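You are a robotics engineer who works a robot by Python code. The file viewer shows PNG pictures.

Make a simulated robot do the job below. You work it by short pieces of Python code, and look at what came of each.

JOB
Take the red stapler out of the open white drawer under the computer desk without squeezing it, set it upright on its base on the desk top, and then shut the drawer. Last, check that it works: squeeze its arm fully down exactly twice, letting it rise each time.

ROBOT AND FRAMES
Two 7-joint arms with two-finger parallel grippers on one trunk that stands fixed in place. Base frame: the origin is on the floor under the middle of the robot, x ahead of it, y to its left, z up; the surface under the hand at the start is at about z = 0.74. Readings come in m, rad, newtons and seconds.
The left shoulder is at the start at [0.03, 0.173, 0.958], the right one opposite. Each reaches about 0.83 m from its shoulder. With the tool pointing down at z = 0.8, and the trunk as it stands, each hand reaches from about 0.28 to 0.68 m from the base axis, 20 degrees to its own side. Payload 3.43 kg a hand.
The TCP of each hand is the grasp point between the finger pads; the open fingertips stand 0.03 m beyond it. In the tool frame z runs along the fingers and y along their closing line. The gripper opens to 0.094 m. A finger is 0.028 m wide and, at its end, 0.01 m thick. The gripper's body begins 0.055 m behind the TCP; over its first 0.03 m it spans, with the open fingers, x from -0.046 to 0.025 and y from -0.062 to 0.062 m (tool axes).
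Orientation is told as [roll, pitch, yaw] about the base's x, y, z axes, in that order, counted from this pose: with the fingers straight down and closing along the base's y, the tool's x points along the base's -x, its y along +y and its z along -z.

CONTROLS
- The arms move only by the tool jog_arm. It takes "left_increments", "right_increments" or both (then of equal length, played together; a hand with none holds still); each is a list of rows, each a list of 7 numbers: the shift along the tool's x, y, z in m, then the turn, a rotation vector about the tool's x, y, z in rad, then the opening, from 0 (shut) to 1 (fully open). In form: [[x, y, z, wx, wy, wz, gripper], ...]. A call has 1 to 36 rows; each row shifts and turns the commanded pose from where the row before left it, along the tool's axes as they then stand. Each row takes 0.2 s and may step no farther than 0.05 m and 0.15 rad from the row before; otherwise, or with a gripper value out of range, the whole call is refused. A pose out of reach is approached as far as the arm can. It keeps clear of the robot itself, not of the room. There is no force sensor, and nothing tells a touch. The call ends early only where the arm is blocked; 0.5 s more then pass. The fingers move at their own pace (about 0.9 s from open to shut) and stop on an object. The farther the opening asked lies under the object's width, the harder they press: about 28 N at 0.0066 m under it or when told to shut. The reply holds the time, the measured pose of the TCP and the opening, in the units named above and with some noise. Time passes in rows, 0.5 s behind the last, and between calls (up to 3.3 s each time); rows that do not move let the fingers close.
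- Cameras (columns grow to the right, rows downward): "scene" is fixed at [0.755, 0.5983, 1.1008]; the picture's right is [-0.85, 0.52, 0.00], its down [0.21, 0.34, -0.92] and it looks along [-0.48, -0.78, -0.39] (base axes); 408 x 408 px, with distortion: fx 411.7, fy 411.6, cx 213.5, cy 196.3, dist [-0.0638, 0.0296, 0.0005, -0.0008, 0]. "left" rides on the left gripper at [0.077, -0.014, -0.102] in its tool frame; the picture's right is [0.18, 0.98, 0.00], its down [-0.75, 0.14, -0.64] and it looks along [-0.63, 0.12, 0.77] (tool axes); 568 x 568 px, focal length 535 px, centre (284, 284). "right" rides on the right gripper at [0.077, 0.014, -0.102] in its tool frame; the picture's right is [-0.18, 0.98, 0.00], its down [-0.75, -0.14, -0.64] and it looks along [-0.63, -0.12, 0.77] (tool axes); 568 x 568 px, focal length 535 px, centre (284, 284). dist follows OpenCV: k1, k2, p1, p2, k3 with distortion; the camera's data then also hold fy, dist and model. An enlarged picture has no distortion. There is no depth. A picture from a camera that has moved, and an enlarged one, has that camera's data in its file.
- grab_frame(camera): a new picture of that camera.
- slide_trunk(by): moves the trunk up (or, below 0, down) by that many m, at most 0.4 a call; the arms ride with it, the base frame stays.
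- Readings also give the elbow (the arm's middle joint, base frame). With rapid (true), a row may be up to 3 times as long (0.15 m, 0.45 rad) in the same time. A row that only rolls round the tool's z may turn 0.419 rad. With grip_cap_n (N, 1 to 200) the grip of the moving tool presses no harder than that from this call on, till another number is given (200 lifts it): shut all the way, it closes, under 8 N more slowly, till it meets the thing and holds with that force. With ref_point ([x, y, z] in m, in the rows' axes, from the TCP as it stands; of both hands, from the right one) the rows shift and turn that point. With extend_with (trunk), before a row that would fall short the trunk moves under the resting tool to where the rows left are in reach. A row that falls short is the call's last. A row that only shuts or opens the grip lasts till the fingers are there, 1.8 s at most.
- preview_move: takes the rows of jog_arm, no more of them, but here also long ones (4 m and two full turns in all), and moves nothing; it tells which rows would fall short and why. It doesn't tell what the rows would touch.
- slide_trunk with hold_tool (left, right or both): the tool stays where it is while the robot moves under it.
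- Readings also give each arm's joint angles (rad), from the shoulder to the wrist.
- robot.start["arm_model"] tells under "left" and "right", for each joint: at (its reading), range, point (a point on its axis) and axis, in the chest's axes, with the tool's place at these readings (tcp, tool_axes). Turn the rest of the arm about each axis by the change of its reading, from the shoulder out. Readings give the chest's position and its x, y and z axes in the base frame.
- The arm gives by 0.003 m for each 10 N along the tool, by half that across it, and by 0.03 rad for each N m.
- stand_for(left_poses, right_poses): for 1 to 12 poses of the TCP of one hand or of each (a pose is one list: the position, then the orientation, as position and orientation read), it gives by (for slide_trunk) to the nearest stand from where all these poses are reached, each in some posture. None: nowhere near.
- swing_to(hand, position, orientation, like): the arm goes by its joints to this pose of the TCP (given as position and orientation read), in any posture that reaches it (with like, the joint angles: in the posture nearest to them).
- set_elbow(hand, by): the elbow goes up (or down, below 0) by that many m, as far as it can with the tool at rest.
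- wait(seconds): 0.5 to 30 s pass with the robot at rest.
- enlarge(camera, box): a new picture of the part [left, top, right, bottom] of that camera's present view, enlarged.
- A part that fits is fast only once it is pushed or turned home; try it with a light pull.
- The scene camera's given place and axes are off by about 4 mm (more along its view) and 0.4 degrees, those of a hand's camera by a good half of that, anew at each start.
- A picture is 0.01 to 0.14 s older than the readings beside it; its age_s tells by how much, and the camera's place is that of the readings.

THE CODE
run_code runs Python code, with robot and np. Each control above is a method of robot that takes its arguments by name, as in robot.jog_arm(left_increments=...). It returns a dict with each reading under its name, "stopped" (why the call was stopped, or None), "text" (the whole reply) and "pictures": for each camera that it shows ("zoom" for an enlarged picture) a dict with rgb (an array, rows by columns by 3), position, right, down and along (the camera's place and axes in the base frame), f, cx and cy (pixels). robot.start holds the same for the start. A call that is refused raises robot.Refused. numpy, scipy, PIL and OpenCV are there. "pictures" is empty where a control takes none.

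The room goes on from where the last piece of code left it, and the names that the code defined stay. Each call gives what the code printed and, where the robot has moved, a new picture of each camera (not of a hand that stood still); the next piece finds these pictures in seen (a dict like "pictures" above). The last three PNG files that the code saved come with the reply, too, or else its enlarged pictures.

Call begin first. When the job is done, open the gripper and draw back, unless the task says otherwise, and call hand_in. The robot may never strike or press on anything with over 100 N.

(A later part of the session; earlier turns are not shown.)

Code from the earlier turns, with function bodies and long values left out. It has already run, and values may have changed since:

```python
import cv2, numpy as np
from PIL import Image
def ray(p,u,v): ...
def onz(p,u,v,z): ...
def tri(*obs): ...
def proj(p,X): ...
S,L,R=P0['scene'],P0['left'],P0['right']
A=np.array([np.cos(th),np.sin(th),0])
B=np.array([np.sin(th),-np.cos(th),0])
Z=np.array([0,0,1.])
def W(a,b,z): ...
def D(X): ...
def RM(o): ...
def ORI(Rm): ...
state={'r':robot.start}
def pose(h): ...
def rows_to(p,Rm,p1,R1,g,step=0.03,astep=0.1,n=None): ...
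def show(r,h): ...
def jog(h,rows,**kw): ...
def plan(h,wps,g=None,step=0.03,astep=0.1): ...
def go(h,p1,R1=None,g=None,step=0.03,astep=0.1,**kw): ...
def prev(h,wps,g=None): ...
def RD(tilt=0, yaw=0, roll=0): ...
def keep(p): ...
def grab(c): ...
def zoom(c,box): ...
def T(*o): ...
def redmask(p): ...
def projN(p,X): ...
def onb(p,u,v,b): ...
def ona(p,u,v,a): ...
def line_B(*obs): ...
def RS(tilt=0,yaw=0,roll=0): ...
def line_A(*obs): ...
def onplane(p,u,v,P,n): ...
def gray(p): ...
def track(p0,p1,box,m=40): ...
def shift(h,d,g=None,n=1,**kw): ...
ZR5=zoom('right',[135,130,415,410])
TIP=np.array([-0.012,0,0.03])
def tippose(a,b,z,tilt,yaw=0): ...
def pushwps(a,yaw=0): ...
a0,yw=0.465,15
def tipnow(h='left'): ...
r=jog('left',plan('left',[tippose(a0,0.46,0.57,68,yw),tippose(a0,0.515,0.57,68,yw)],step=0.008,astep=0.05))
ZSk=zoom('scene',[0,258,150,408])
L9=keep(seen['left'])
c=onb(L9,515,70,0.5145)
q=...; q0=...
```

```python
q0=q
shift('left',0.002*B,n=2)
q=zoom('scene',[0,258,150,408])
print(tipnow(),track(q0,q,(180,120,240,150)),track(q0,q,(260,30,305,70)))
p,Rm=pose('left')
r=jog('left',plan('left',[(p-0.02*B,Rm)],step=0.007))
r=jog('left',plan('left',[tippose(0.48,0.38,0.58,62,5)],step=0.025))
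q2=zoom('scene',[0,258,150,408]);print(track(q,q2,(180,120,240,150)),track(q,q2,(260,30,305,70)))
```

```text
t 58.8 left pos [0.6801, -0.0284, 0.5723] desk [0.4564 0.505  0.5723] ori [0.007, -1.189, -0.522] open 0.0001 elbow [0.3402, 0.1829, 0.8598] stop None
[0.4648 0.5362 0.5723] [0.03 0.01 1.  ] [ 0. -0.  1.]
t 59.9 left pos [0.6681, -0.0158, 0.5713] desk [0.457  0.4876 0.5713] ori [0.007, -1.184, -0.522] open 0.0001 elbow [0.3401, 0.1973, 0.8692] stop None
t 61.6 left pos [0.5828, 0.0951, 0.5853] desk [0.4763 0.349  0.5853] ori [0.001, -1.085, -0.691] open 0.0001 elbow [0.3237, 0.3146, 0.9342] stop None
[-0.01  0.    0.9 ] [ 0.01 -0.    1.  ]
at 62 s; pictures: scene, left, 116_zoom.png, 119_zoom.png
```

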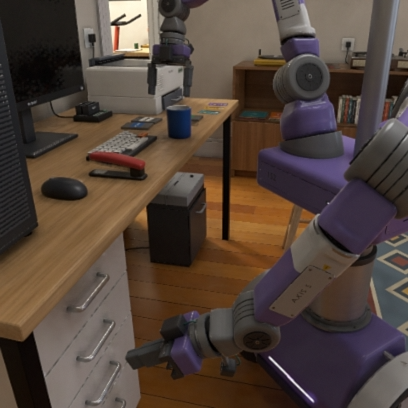

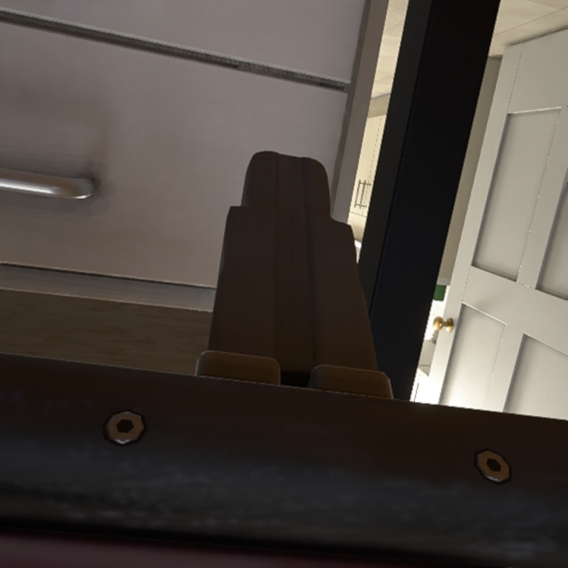

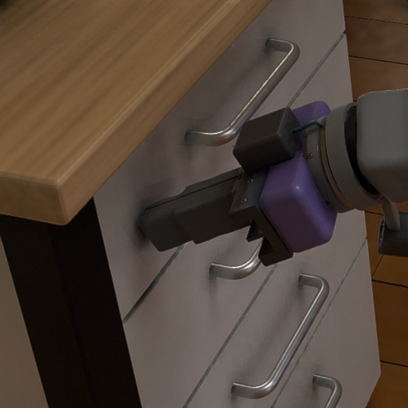

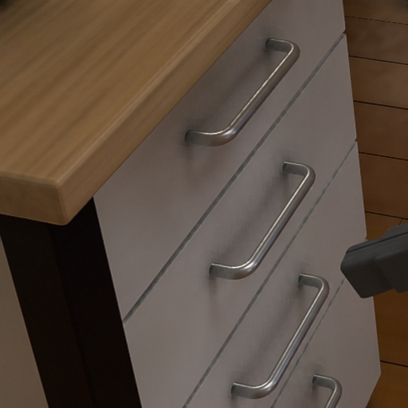

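```python
wps=[tippose(0.48,0.27,0.62,45,0),(W(0.45,0.22,0.78),RD(15)),(W(0.42,0.20,0.88),RD(10))]
prev('left',wps)
r=jog('left',plan('left',wps,g=1.0,step=0.03))
r=jog('right',[[0,0,0,0,0,0,0.0]])
RQ=RD(0,90)
wps=[(W(0.0,0.57,0.92),RD(5,90)),(W(0.079,0.610,0.875),RQ)]
prev('right',wps+[(W(0.079,0.615,0.79),RQ)])
r=jog('right',plan('right',wps,step=0.02))
R6=grab('right')
ZS6=zoom('scene',[70,105,160,195])
```

```text
every row is in reach
t 64.8 left pos [0.4367, 0.1594, 0.878] desk [0.4198 0.1998 0.878 ] ori [-0.001, -0.177, -0.775] open 0.0939 elbow [0.1776, 0.3194, 1.2054] stop None
t 65.9 right pos [0.2498, -0.46, 0.9318] desk [-0.153   0.5006  0.9318] ori [-0.003, -0.262, 0.706] open 0.0 elbow [0.0187, -0.3, 1.2545] stop None
every row is in reach
t 69.2 right pos [0.4923, -0.3669, 0.873] desk [0.0834 0.6083 0.873 ] ori [0.007, -0.001, 0.795] open 0.0 elbow [0.2235, -0.2903, 1.1878] stop None
at 69 s; pictures: scene, right, left, 127_zoom.png
```

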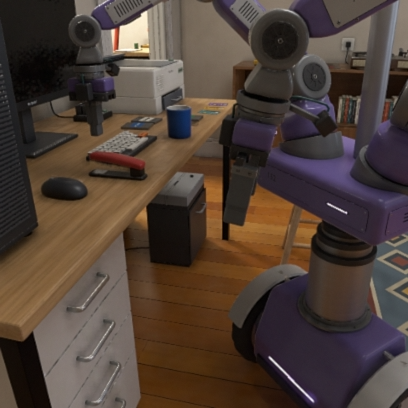

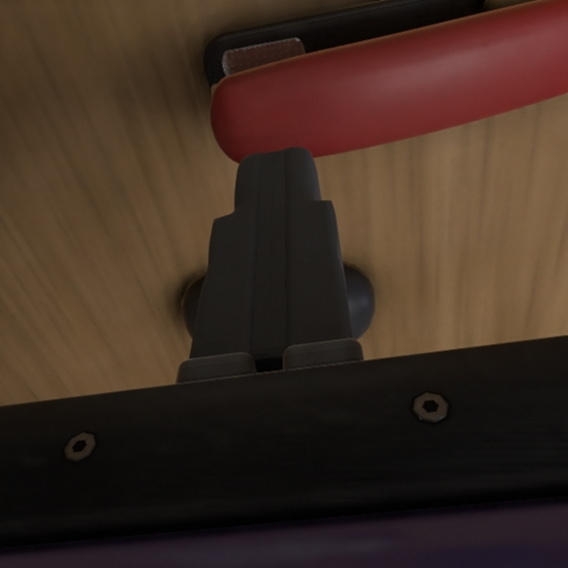

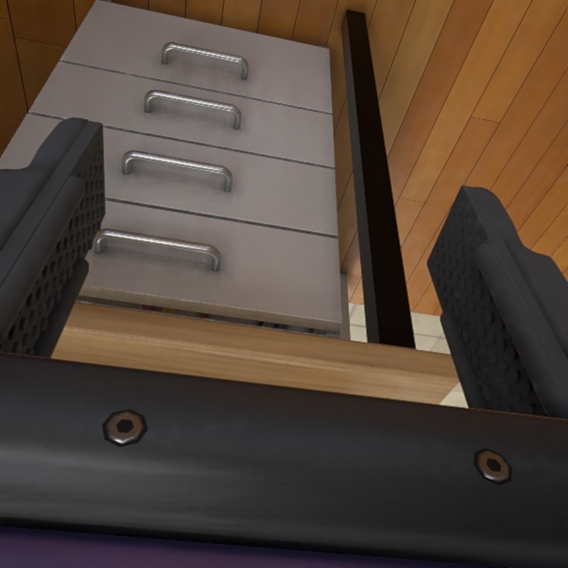

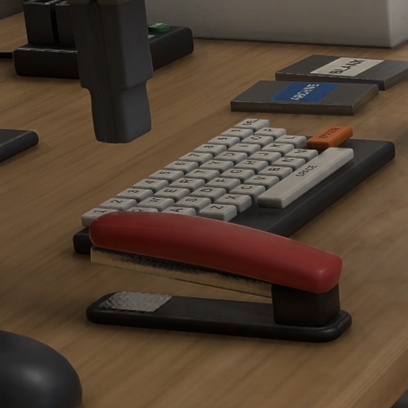

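```python
print('anvil',T((R6,299,39),(ZR5,188,271)),T((R6,223,52),(ZR5,110,287)))
print('base near edge',[D(onz(R6,u,v,0.744)) for u,v in [(222,34),(380,1)]])
print('arm near',[D(onz(R6,u,v,0.786)) for u,v in [(235,74),(300,55),(450,17)]],'far',[D(onz(R6,u,v,0.797)) for u,v in [(325,156),(450,126)]],'nose',D(onz(R6,211,110,0.793)))
print('scene tip',ona(ZS6,123,142,0.0834+0.014),'top',[ona(ZS6,u,v,0.074) for u,v in [(110,212),(130,211),(160,212),(200,217)]])
# tangent fit of the arm's section at b=0.60 from two views
def ang(p,m,b):
    zs=[]
    vs,us=np.nonzero(m);o=D(p['position'])
    d=np.array(p['along'])[None]+((us-p['cx'])/p['f'])[:,None]*np.array(p['right'])+((vs-p['cy'])/p['f'])[:,None]*np.array(p['down'])
    d=np.c_[d@A,d@B,d[:,2]];t=(0.793-o[2])/d[:,2];P=o+d*t[:,None];k=abs(P[:,1]-b)<0.001
    return P[k,0].min().round(4),P[k,0].max().round(4)
for p in (R6,ZR5,ZS6): print(ang(p,redmask(p),0.59))
```

```text
anvil (array([0.0687, 0.599 , 0.7448]), [0.0007, 0.0007]) (array([0.0674, 0.631 , 0.7458]), [0.0012, 0.0012])
base near edge [array([0.0615, 0.6288, 0.744 ]), array([0.0612, 0.5649, 0.744 ])]
arm near [array([0.0647, 0.6214, 0.786 ]), array([0.0626, 0.5982, 0.786 ]), array([0.06  , 0.5481, 0.786 ])] far [array([0.0957, 0.5949, 0.797 ]), array([0.0926, 0.5503, 0.797 ])] nose [0.073  0.6317 0.793 ]
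scene tip [0.0974 0.5981 0.8509] top [array([0.074 , 0.6239, 0.804 ]), array([0.074 , 0.6117, 0.8054]), array([0.074 , 0.5938, 0.806 ]), array([0.074 , 0.5703, 0.8048])]
(np.float64(0.0615), np.float64(0.0976))
(np.float64(0.0456), np.float64(0.0947))
(np.float64(0.0392), np.float64(0.1055))
at 69 s; pictures: none, as the robot has not moved
```

```python
r=go('right',W(0.0795,0.609,0.840),RQ,step=0.008)
BOX=[75,130,160,195]
BOX=[78,125,152,199]
ZP0=zoom('scene',BOX)
zs=[]
for i in range(4):
    rr=robot.wait(seconds=0.5);zs.append(D(rr['right_position']))
state['r']=rr
print(np.array(zs))
```

```text
t 70.5 right pos [0.49, -0.3705, 0.8406] desk [0.0792 0.6092 0.8406] ori [-0.007, 0.003, 0.792] open 0.0 elbow [0.2355, -0.2911, 1.1807] stop None
[[0.0789 0.6092 0.8404]
 [0.079  0.6091 0.8405]
 [0.079  0.6091 0.8405]
 [0.079  0.6091 0.8405]]
at 73 s; pictures: scene, right, 130_zoom.png
```

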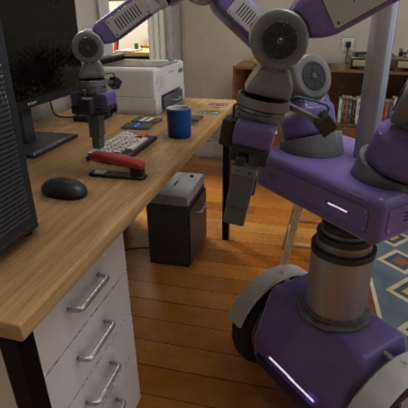

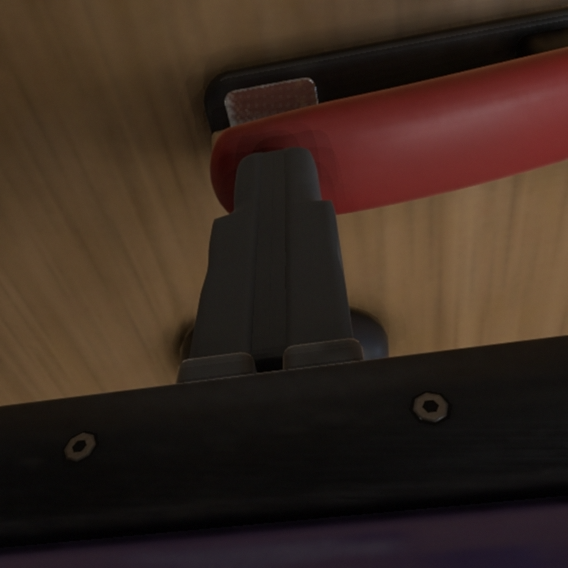

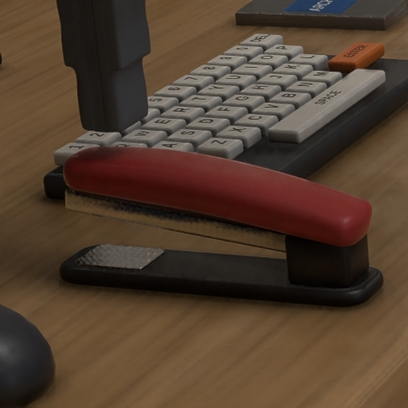

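```python
cz=0.8405;log=[]
def nosepos(p):
    m=redmask(p);col=m[:,85:100];vs=np.where(col.any(1))[0];return int(vs.max())
def step(dz,db=0,n=2):
    global cz
    d=RQ.T@(-dz*Z+db*B)/n
    r=robot.jog_arm(right_increments=[[*map(float,d),0,0,0,0.0]]*n);state['r']=r;cz-=dz
    p=D(r['right_position']);q=zoom('scene',BOX)
    log.append((cz,p[2]))
    print('aim %.4f at'%cz,p,'lag %.4f'%(p[2]-cz),'nose row',nosepos(q),'base',track(ZP0,q,(300,280,385,310),m=15),r['right_orientation'],r['stopped'])
    return p[2]-cz,q,r
print(nosepos(ZP0))
lag,q,r=step(0.009,0,3)
for i in range(6):
    lag,q,r=step(0.004,0.0005)
    if lag>0.007 or r['stopped']: break
```

```text
182
aim 0.8315 at [0.0781 0.6094 0.8327] lag 0.0012 nose row 186 base [0.01 0.01 1.  ] [-0.007, 0.003, 0.792] None
aim 0.8275 at [0.0795 0.6109 0.8276] lag 0.0001 nose row 184 base [0.01 0.   1.  ] [-0.007, 0.005, 0.795] None
aim 0.8235 at [0.0769 0.6118 0.8246] lag 0.0011 nose row 193 base [-0.22 -0.37  0.99] [-0.007, 0.0, 0.79] None
aim 0.8195 at [0.0779 0.6121 0.8221] lag 0.0026 nose row 210 base [0.23 0.02 1.  ] [-0.008, 0.0, 0.79] None
aim 0.8155 at [0.0777 0.6127 0.8184] lag 0.0029 nose row 205 base [ 0.54 -0.11  0.99] [-0.008, -0.001, 0.79] None
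aim 0.8115 at [0.0774 0.6121 0.8139] lag 0.0024 nose row 226 base [ 3.52 -0.21  0.99] [-0.008, -0.001, 0.79] None
aim 0.8075 at [0.0773 0.6126 0.8126] lag 0.0051 nose row 217 base [ 3.62 -0.2   0.99] [-0.008, 0.0, 0.79] None
at 78 s; pictures: scene, right, 145_zoom.png, 147_zoom.png, 149_zoom.png
```

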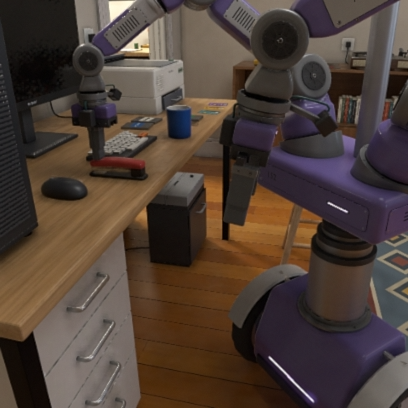

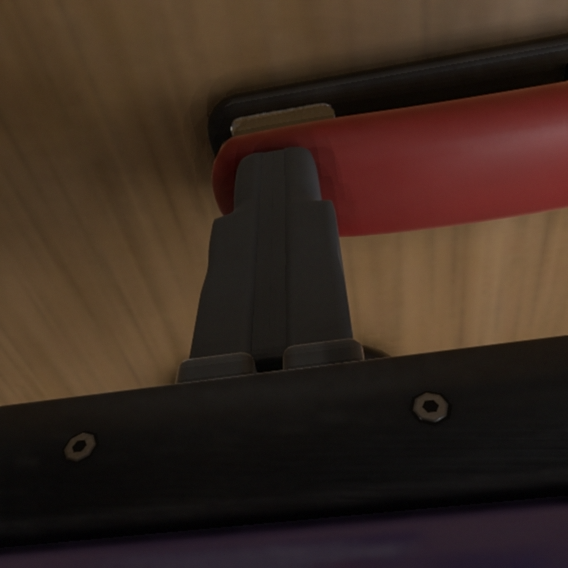

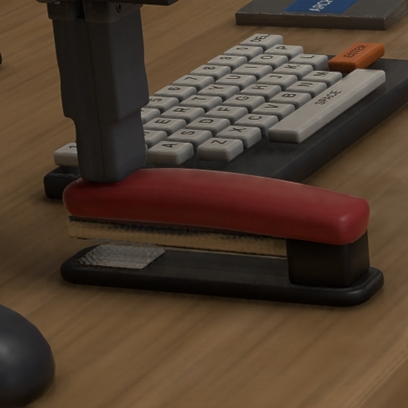

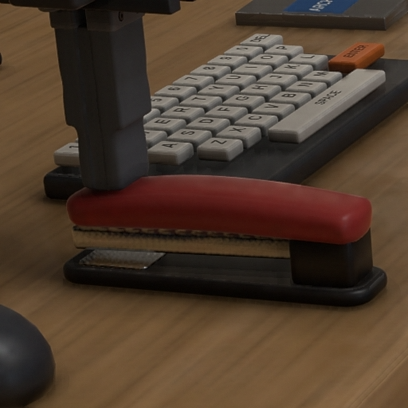

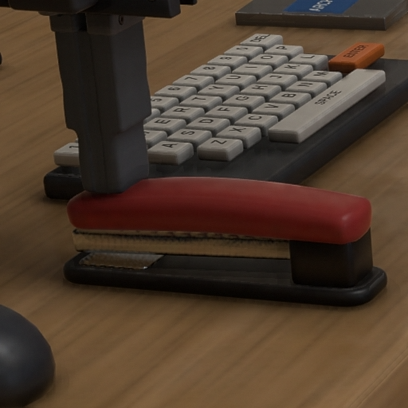

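```python
for i in range(5):
    lag,q,r=step(0.003,0.0004)
    if lag>0.0125 or r['stopped']: break
ZN=zoom('scene',[82,150,122,190])
```

```text
aim 0.8045 at [0.0773 0.6126 0.8125] lag 0.0080 nose row 217 base [ 3.65 -0.19  0.99] [-0.008, 0.0, 0.79] None
aim 0.8015 at [0.0773 0.6126 0.8124] lag 0.0109 nose row 218 base [ 3.62 -0.18  0.99] [-0.007, -0.001, 0.79] None
aim 0.7985 at [0.0774 0.6126 0.8123] lag 0.0138 nose row 216 base [ 3.52 -0.18  0.99] [-0.004, -0.001, 0.794] None
at 80 s; pictures: scene, 154_zoom.png, 156_zoom.png, 157_zoom.png
```

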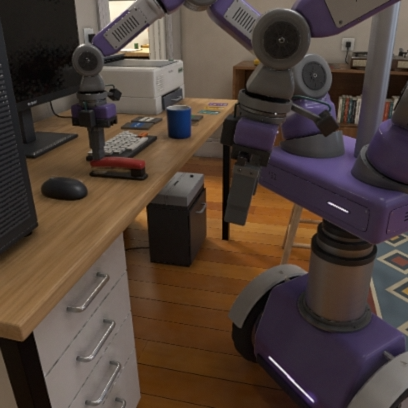

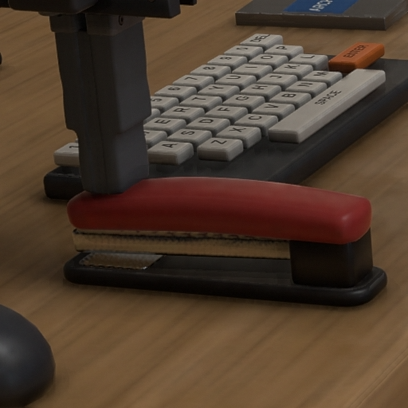

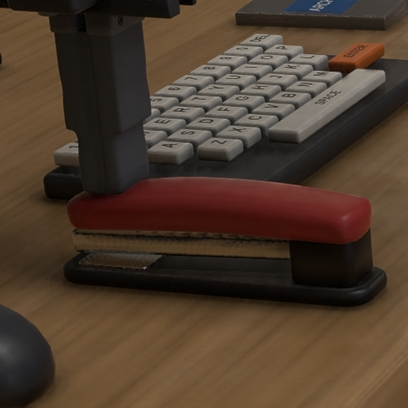

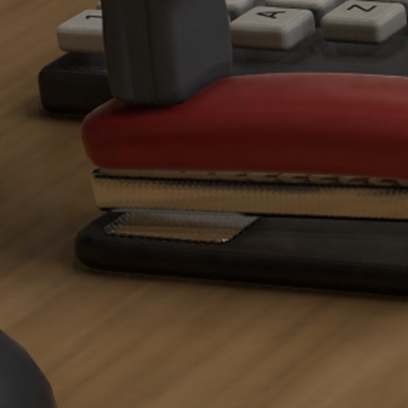

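```python
print('mag',[ona(q,u,v,0.089) for u,v in [(75,249),(180,254),(288,258)]])
print('base',[ona(q,u,v,0.098) for u,v in [(82,287),(200,296),(345,305)]])
print('anvil',[ona(ZN,u,v,0.091) for u,v in [(106,234),(228,242)]],'mag nose',ona(ZN,96,208,0.089))
print('rest mag',[ona(ZP0,u,v,0.089) for u,v in [(66,209),(180,231),(285,251)]])
ZRp=zoom('right',[190,60,390,260])
ZM=zoom('scene',[110,150,150,190])
```

```text
mag [array([0.089 , 0.6282, 0.7605]), array([0.089 , 0.5765, 0.7622]), array([0.089 , 0.5245, 0.7645])]
base [array([0.098 , 0.6218, 0.7459]), array([0.098 , 0.5641, 0.7464]), array([0.098 , 0.4951, 0.7481])]
anvil [array([0.091 , 0.6254, 0.7539]), array([0.091 , 0.5927, 0.7545])] mag nose [0.089  0.6284 0.7598]
rest mag [array([0.089 , 0.6302, 0.7793]), array([0.089 , 0.5753, 0.7731]), array([0.089 , 0.5256, 0.7676])]
at 80 s; pictures: 159_zoom.png, 160_zoom.png
```

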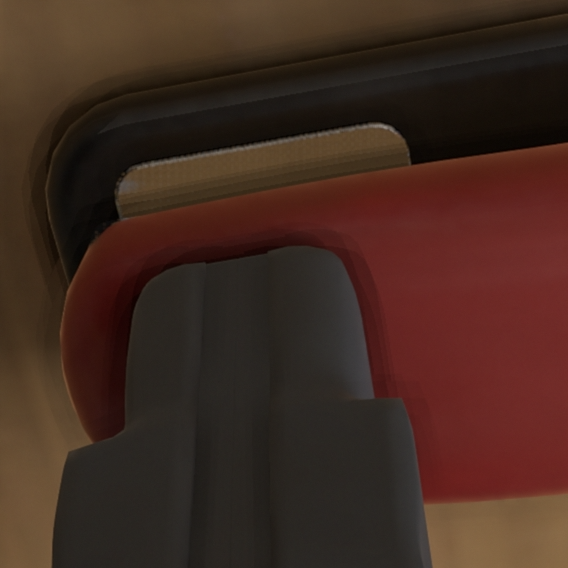

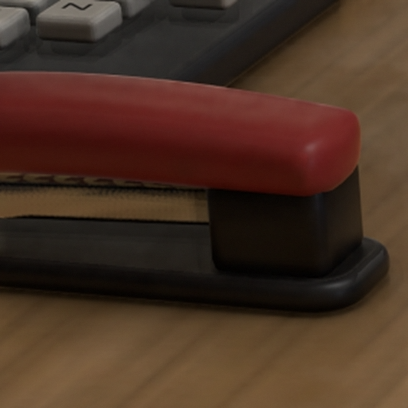

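```python
z_before=log[-1][1]
lag,q,r=step(0.003,0.0,3)
moved=z_before-log[-1][1];print('moved',moved)
if moved<0.001:
    lag,q,r=step(-0.016,0.0,4)
    lag,q,r=step(-0.020,-0.003,6)
    lag,q,r=step(-0.010,-0.001,3)
    robot.wait(seconds=1.0)
    ZU1=zoom('scene',BOX)
    print('risen mag',[ona(ZU1,u,v,0.089) for u,v in [(68,209)]],'nose',track(ZP0,ZU1,(60,160,200,235),m=20),'base',track(ZP0,ZU1,(300,280,385,310),m=15))
```

```text
aim 0.7955 at [0.0775 0.6127 0.8122] lag 0.0167 nose row 228 base [ 3.4  -0.04  0.99] [-0.007, -0.002, 0.795] None
moved 9.999999999998899e-05
aim 0.8115 at [0.0789 0.6134 0.8138] lag 0.0023 nose row 228 base [ 3.28 -0.07  0.99] [-0.001, 0.004, 0.794] None
aim 0.8315 at [0.0773 0.6093 0.8309] lag -0.0006 nose row 185 base [ 3.23 -0.09  0.99] [-0.003, 0.006, 0.793] None
aim 0.8415 at [0.0774 0.6091 0.8419] lag 0.0004 nose row 183 base [ 3.2  -0.1   0.99] [-0.003, 0.006, 0.793] None
risen mag [array([0.089 , 0.6292, 0.7794])] nose [ 3.54 -0.    0.99] base [ 3.2  -0.1   0.99]
at 85 s; pictures: scene, right, 166_zoom.png, 168_zoom.png, 170_zoom.png
```

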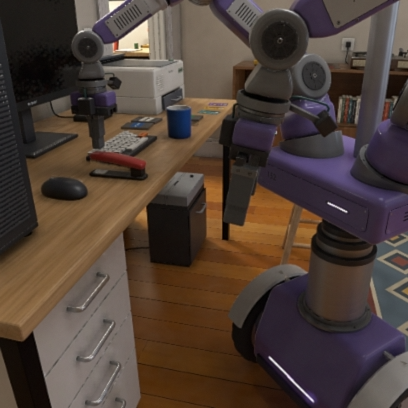

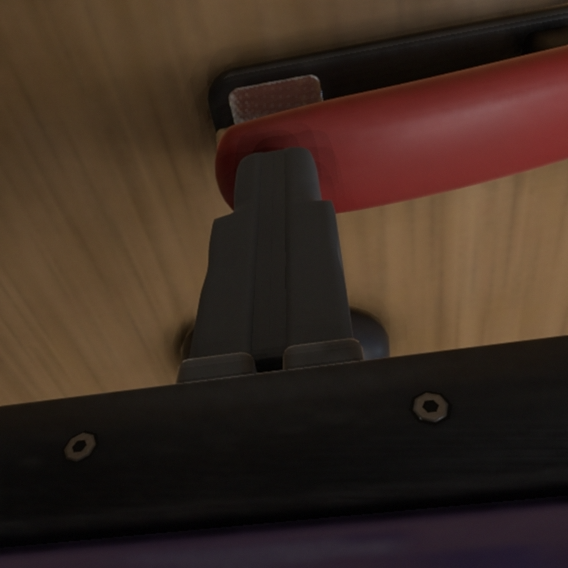

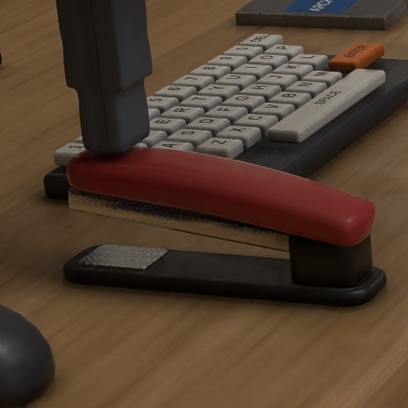

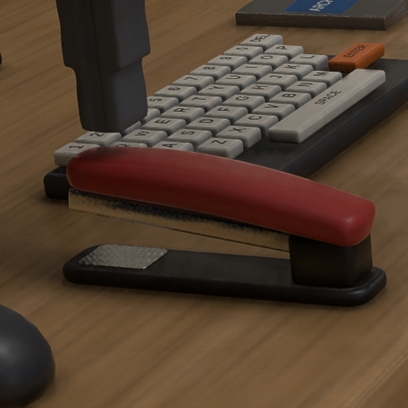

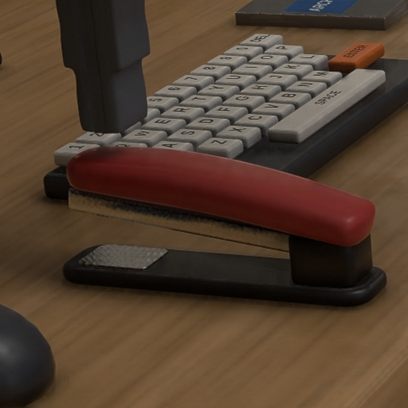

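```python
lag,q,r=step(0.011,-0.001,3)
lag,q,r=step(0.021,0.004,7)
lag,q,r=step(0.005,0.0,3)
lag,q,r=step(0.004,0.0,3)
print('mag',[ona(q,u,v,0.089) for u,v in [(75,249)]])
```

```text
aim 0.8305 at [0.0785 0.609  0.8291] lag -0.0014 nose row 181 base [ 3.21 -0.09  0.99] [-0.004, 0.006, 0.791] None
aim 0.8095 at [0.0778 0.6138 0.8124] lag 0.0029 nose row 216 base [ 3.31 -0.06  0.99] [-0.006, 0.005, 0.793] None
aim 0.8045 at [0.0777 0.6136 0.8121] lag 0.0076 nose row 217 base [ 3.34 -0.05  0.99] [-0.01, 0.0, 0.793] None
aim 0.8005 at [0.0778 0.6136 0.8119] lag 0.0114 nose row 217 base [ 3.31 -0.04  0.99] [-0.008, 0.0, 0.793] None
mag [array([0.089 , 0.6282, 0.7605])]
at 89 s; pictures: scene, right, 175_zoom.png, 177_zoom.png, 179_zoom.png
```

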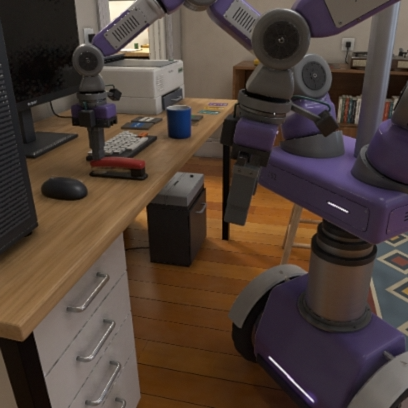

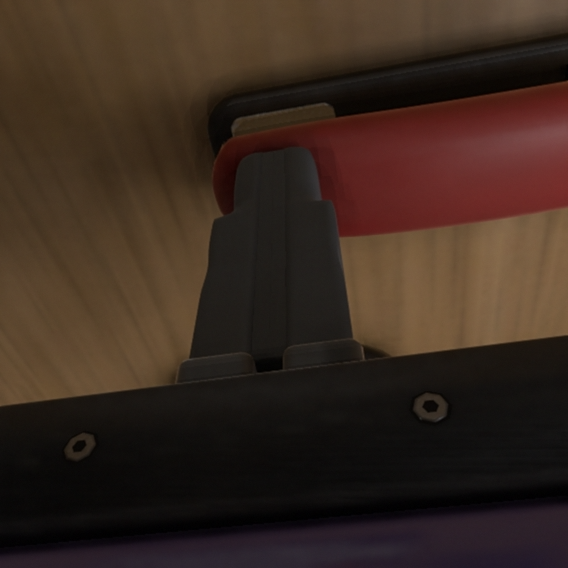

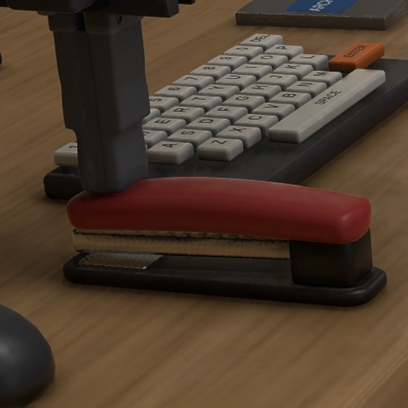

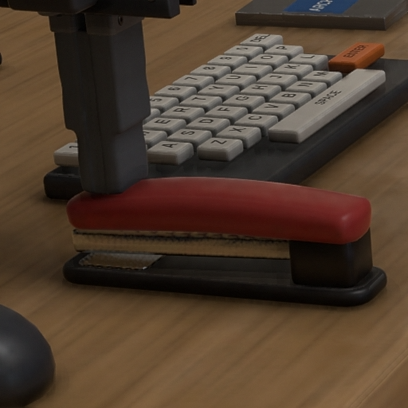

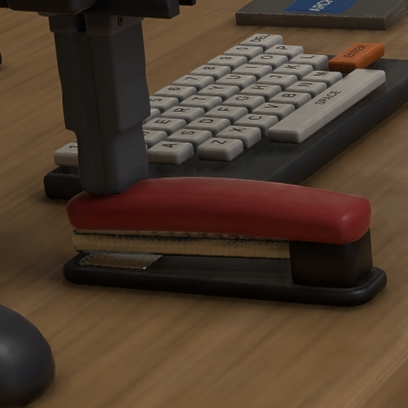

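```python
lag,q,r=step(-0.011,0.0,3)
lag,q,r=step(-0.020,-0.004,6)
lag,q,r=step(-0.030,-0.001,3)
wps=[(W(0.06,0.56,0.94),RD(0,80)),(W(-0.05,0.44,0.98),RD(0,45))]
prev('right',wps)
r=jog('right',plan('right',wps,g=1.0,step=0.03))
robot.wait(seconds=1.5)
ZF=zoom('scene',BOX)
print('nose',track(ZP0,ZF,(60,160,200,235),m=20),'base',track(ZP0,ZF,(300,280,385,310),m=15))
ZF2=zoom('scene',[0,258,150,408]);print('drawer',track(q2,ZF2,(260,30,305,70)))
SF=grab('scene')
Image.fromarray(np.hstack([cv2.resize(S['rgb'],(816,816)),cv2.resize(SF['rgb'],(816,816))])).save('before_after.png')
Image.fromarray(np.hstack([ZF['rgb'],ZF2['rgb']])).save('final_zoom.png')
```

```text
aim 0.8115 at [0.078  0.6137 0.8126] lag 0.0011 nose row 229 base [ 3.36 -0.03  0.99] [-0.007, 0.004, 0.792] None
aim 0.8315 at [0.077  0.6073 0.8313] lag -0.0002 nose row 181 base [ 3.37 -0.04  0.99] [-0.004, 0.006, 0.793] None
aim 0.8615 at [0.0766 0.6074 0.8637] lag 0.0022 nose row 183 base [ 3.38 -0.03  0.99] [-0.007, 0.003, 0.794] None
every row is in reach
t 95.4 right pos [0.2771, -0.3454, 0.9774] desk [-0.0521  0.4397  0.9774] ori [0.003, -0.004, 0.006] open 0.0938 elbow [-0.0133, -0.3028, 1.251] stop None
nose [ 3.36 -0.02  0.97] base [ 3.31 -0.01  0.99]
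drawer [ 0.01 -0.    1.  ]
at 97 s; pictures: scene, right, before_after.png, final_zoom.png
```

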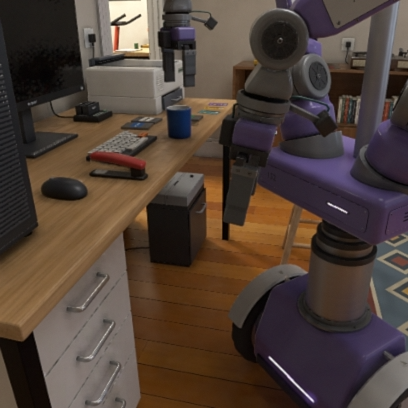

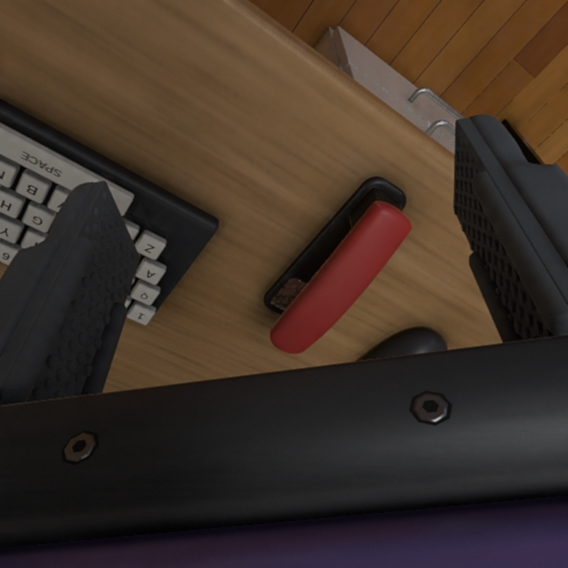

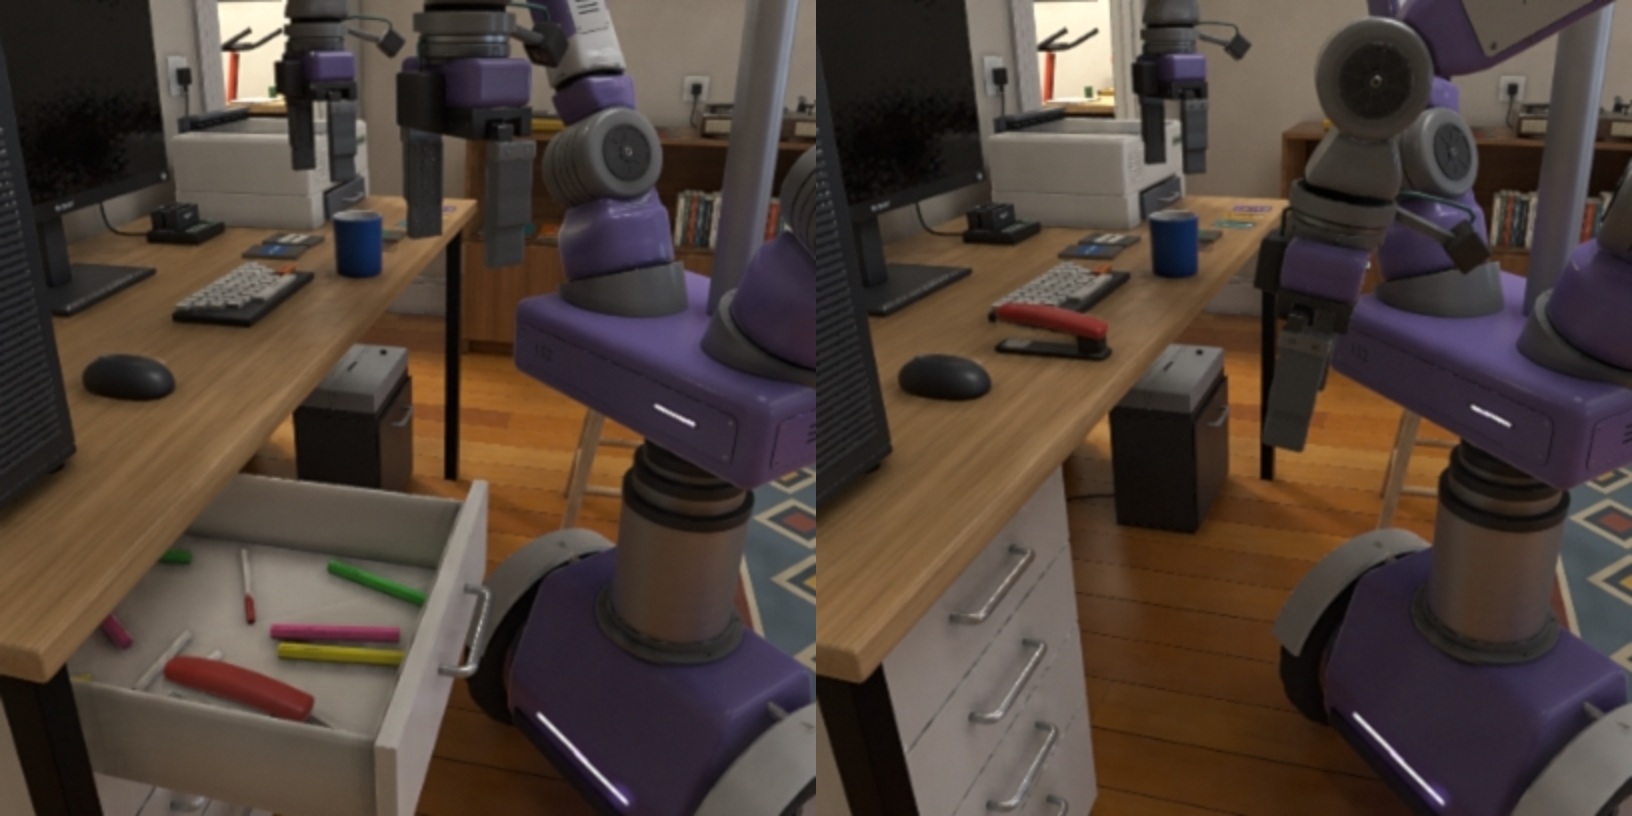

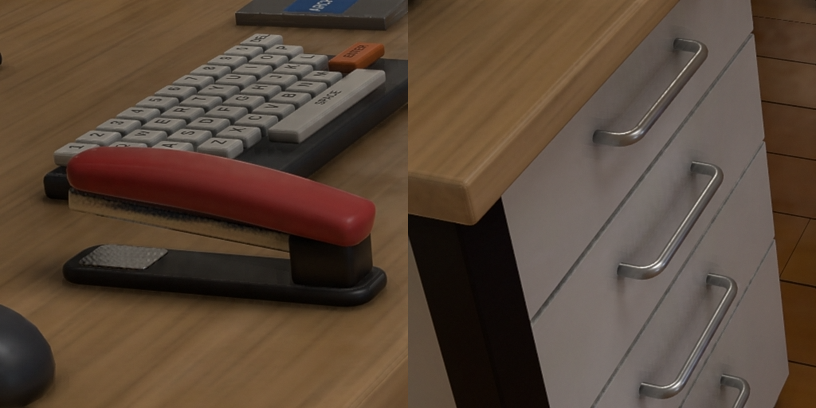

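Request:
hand_in()

```text
Handed in.
```

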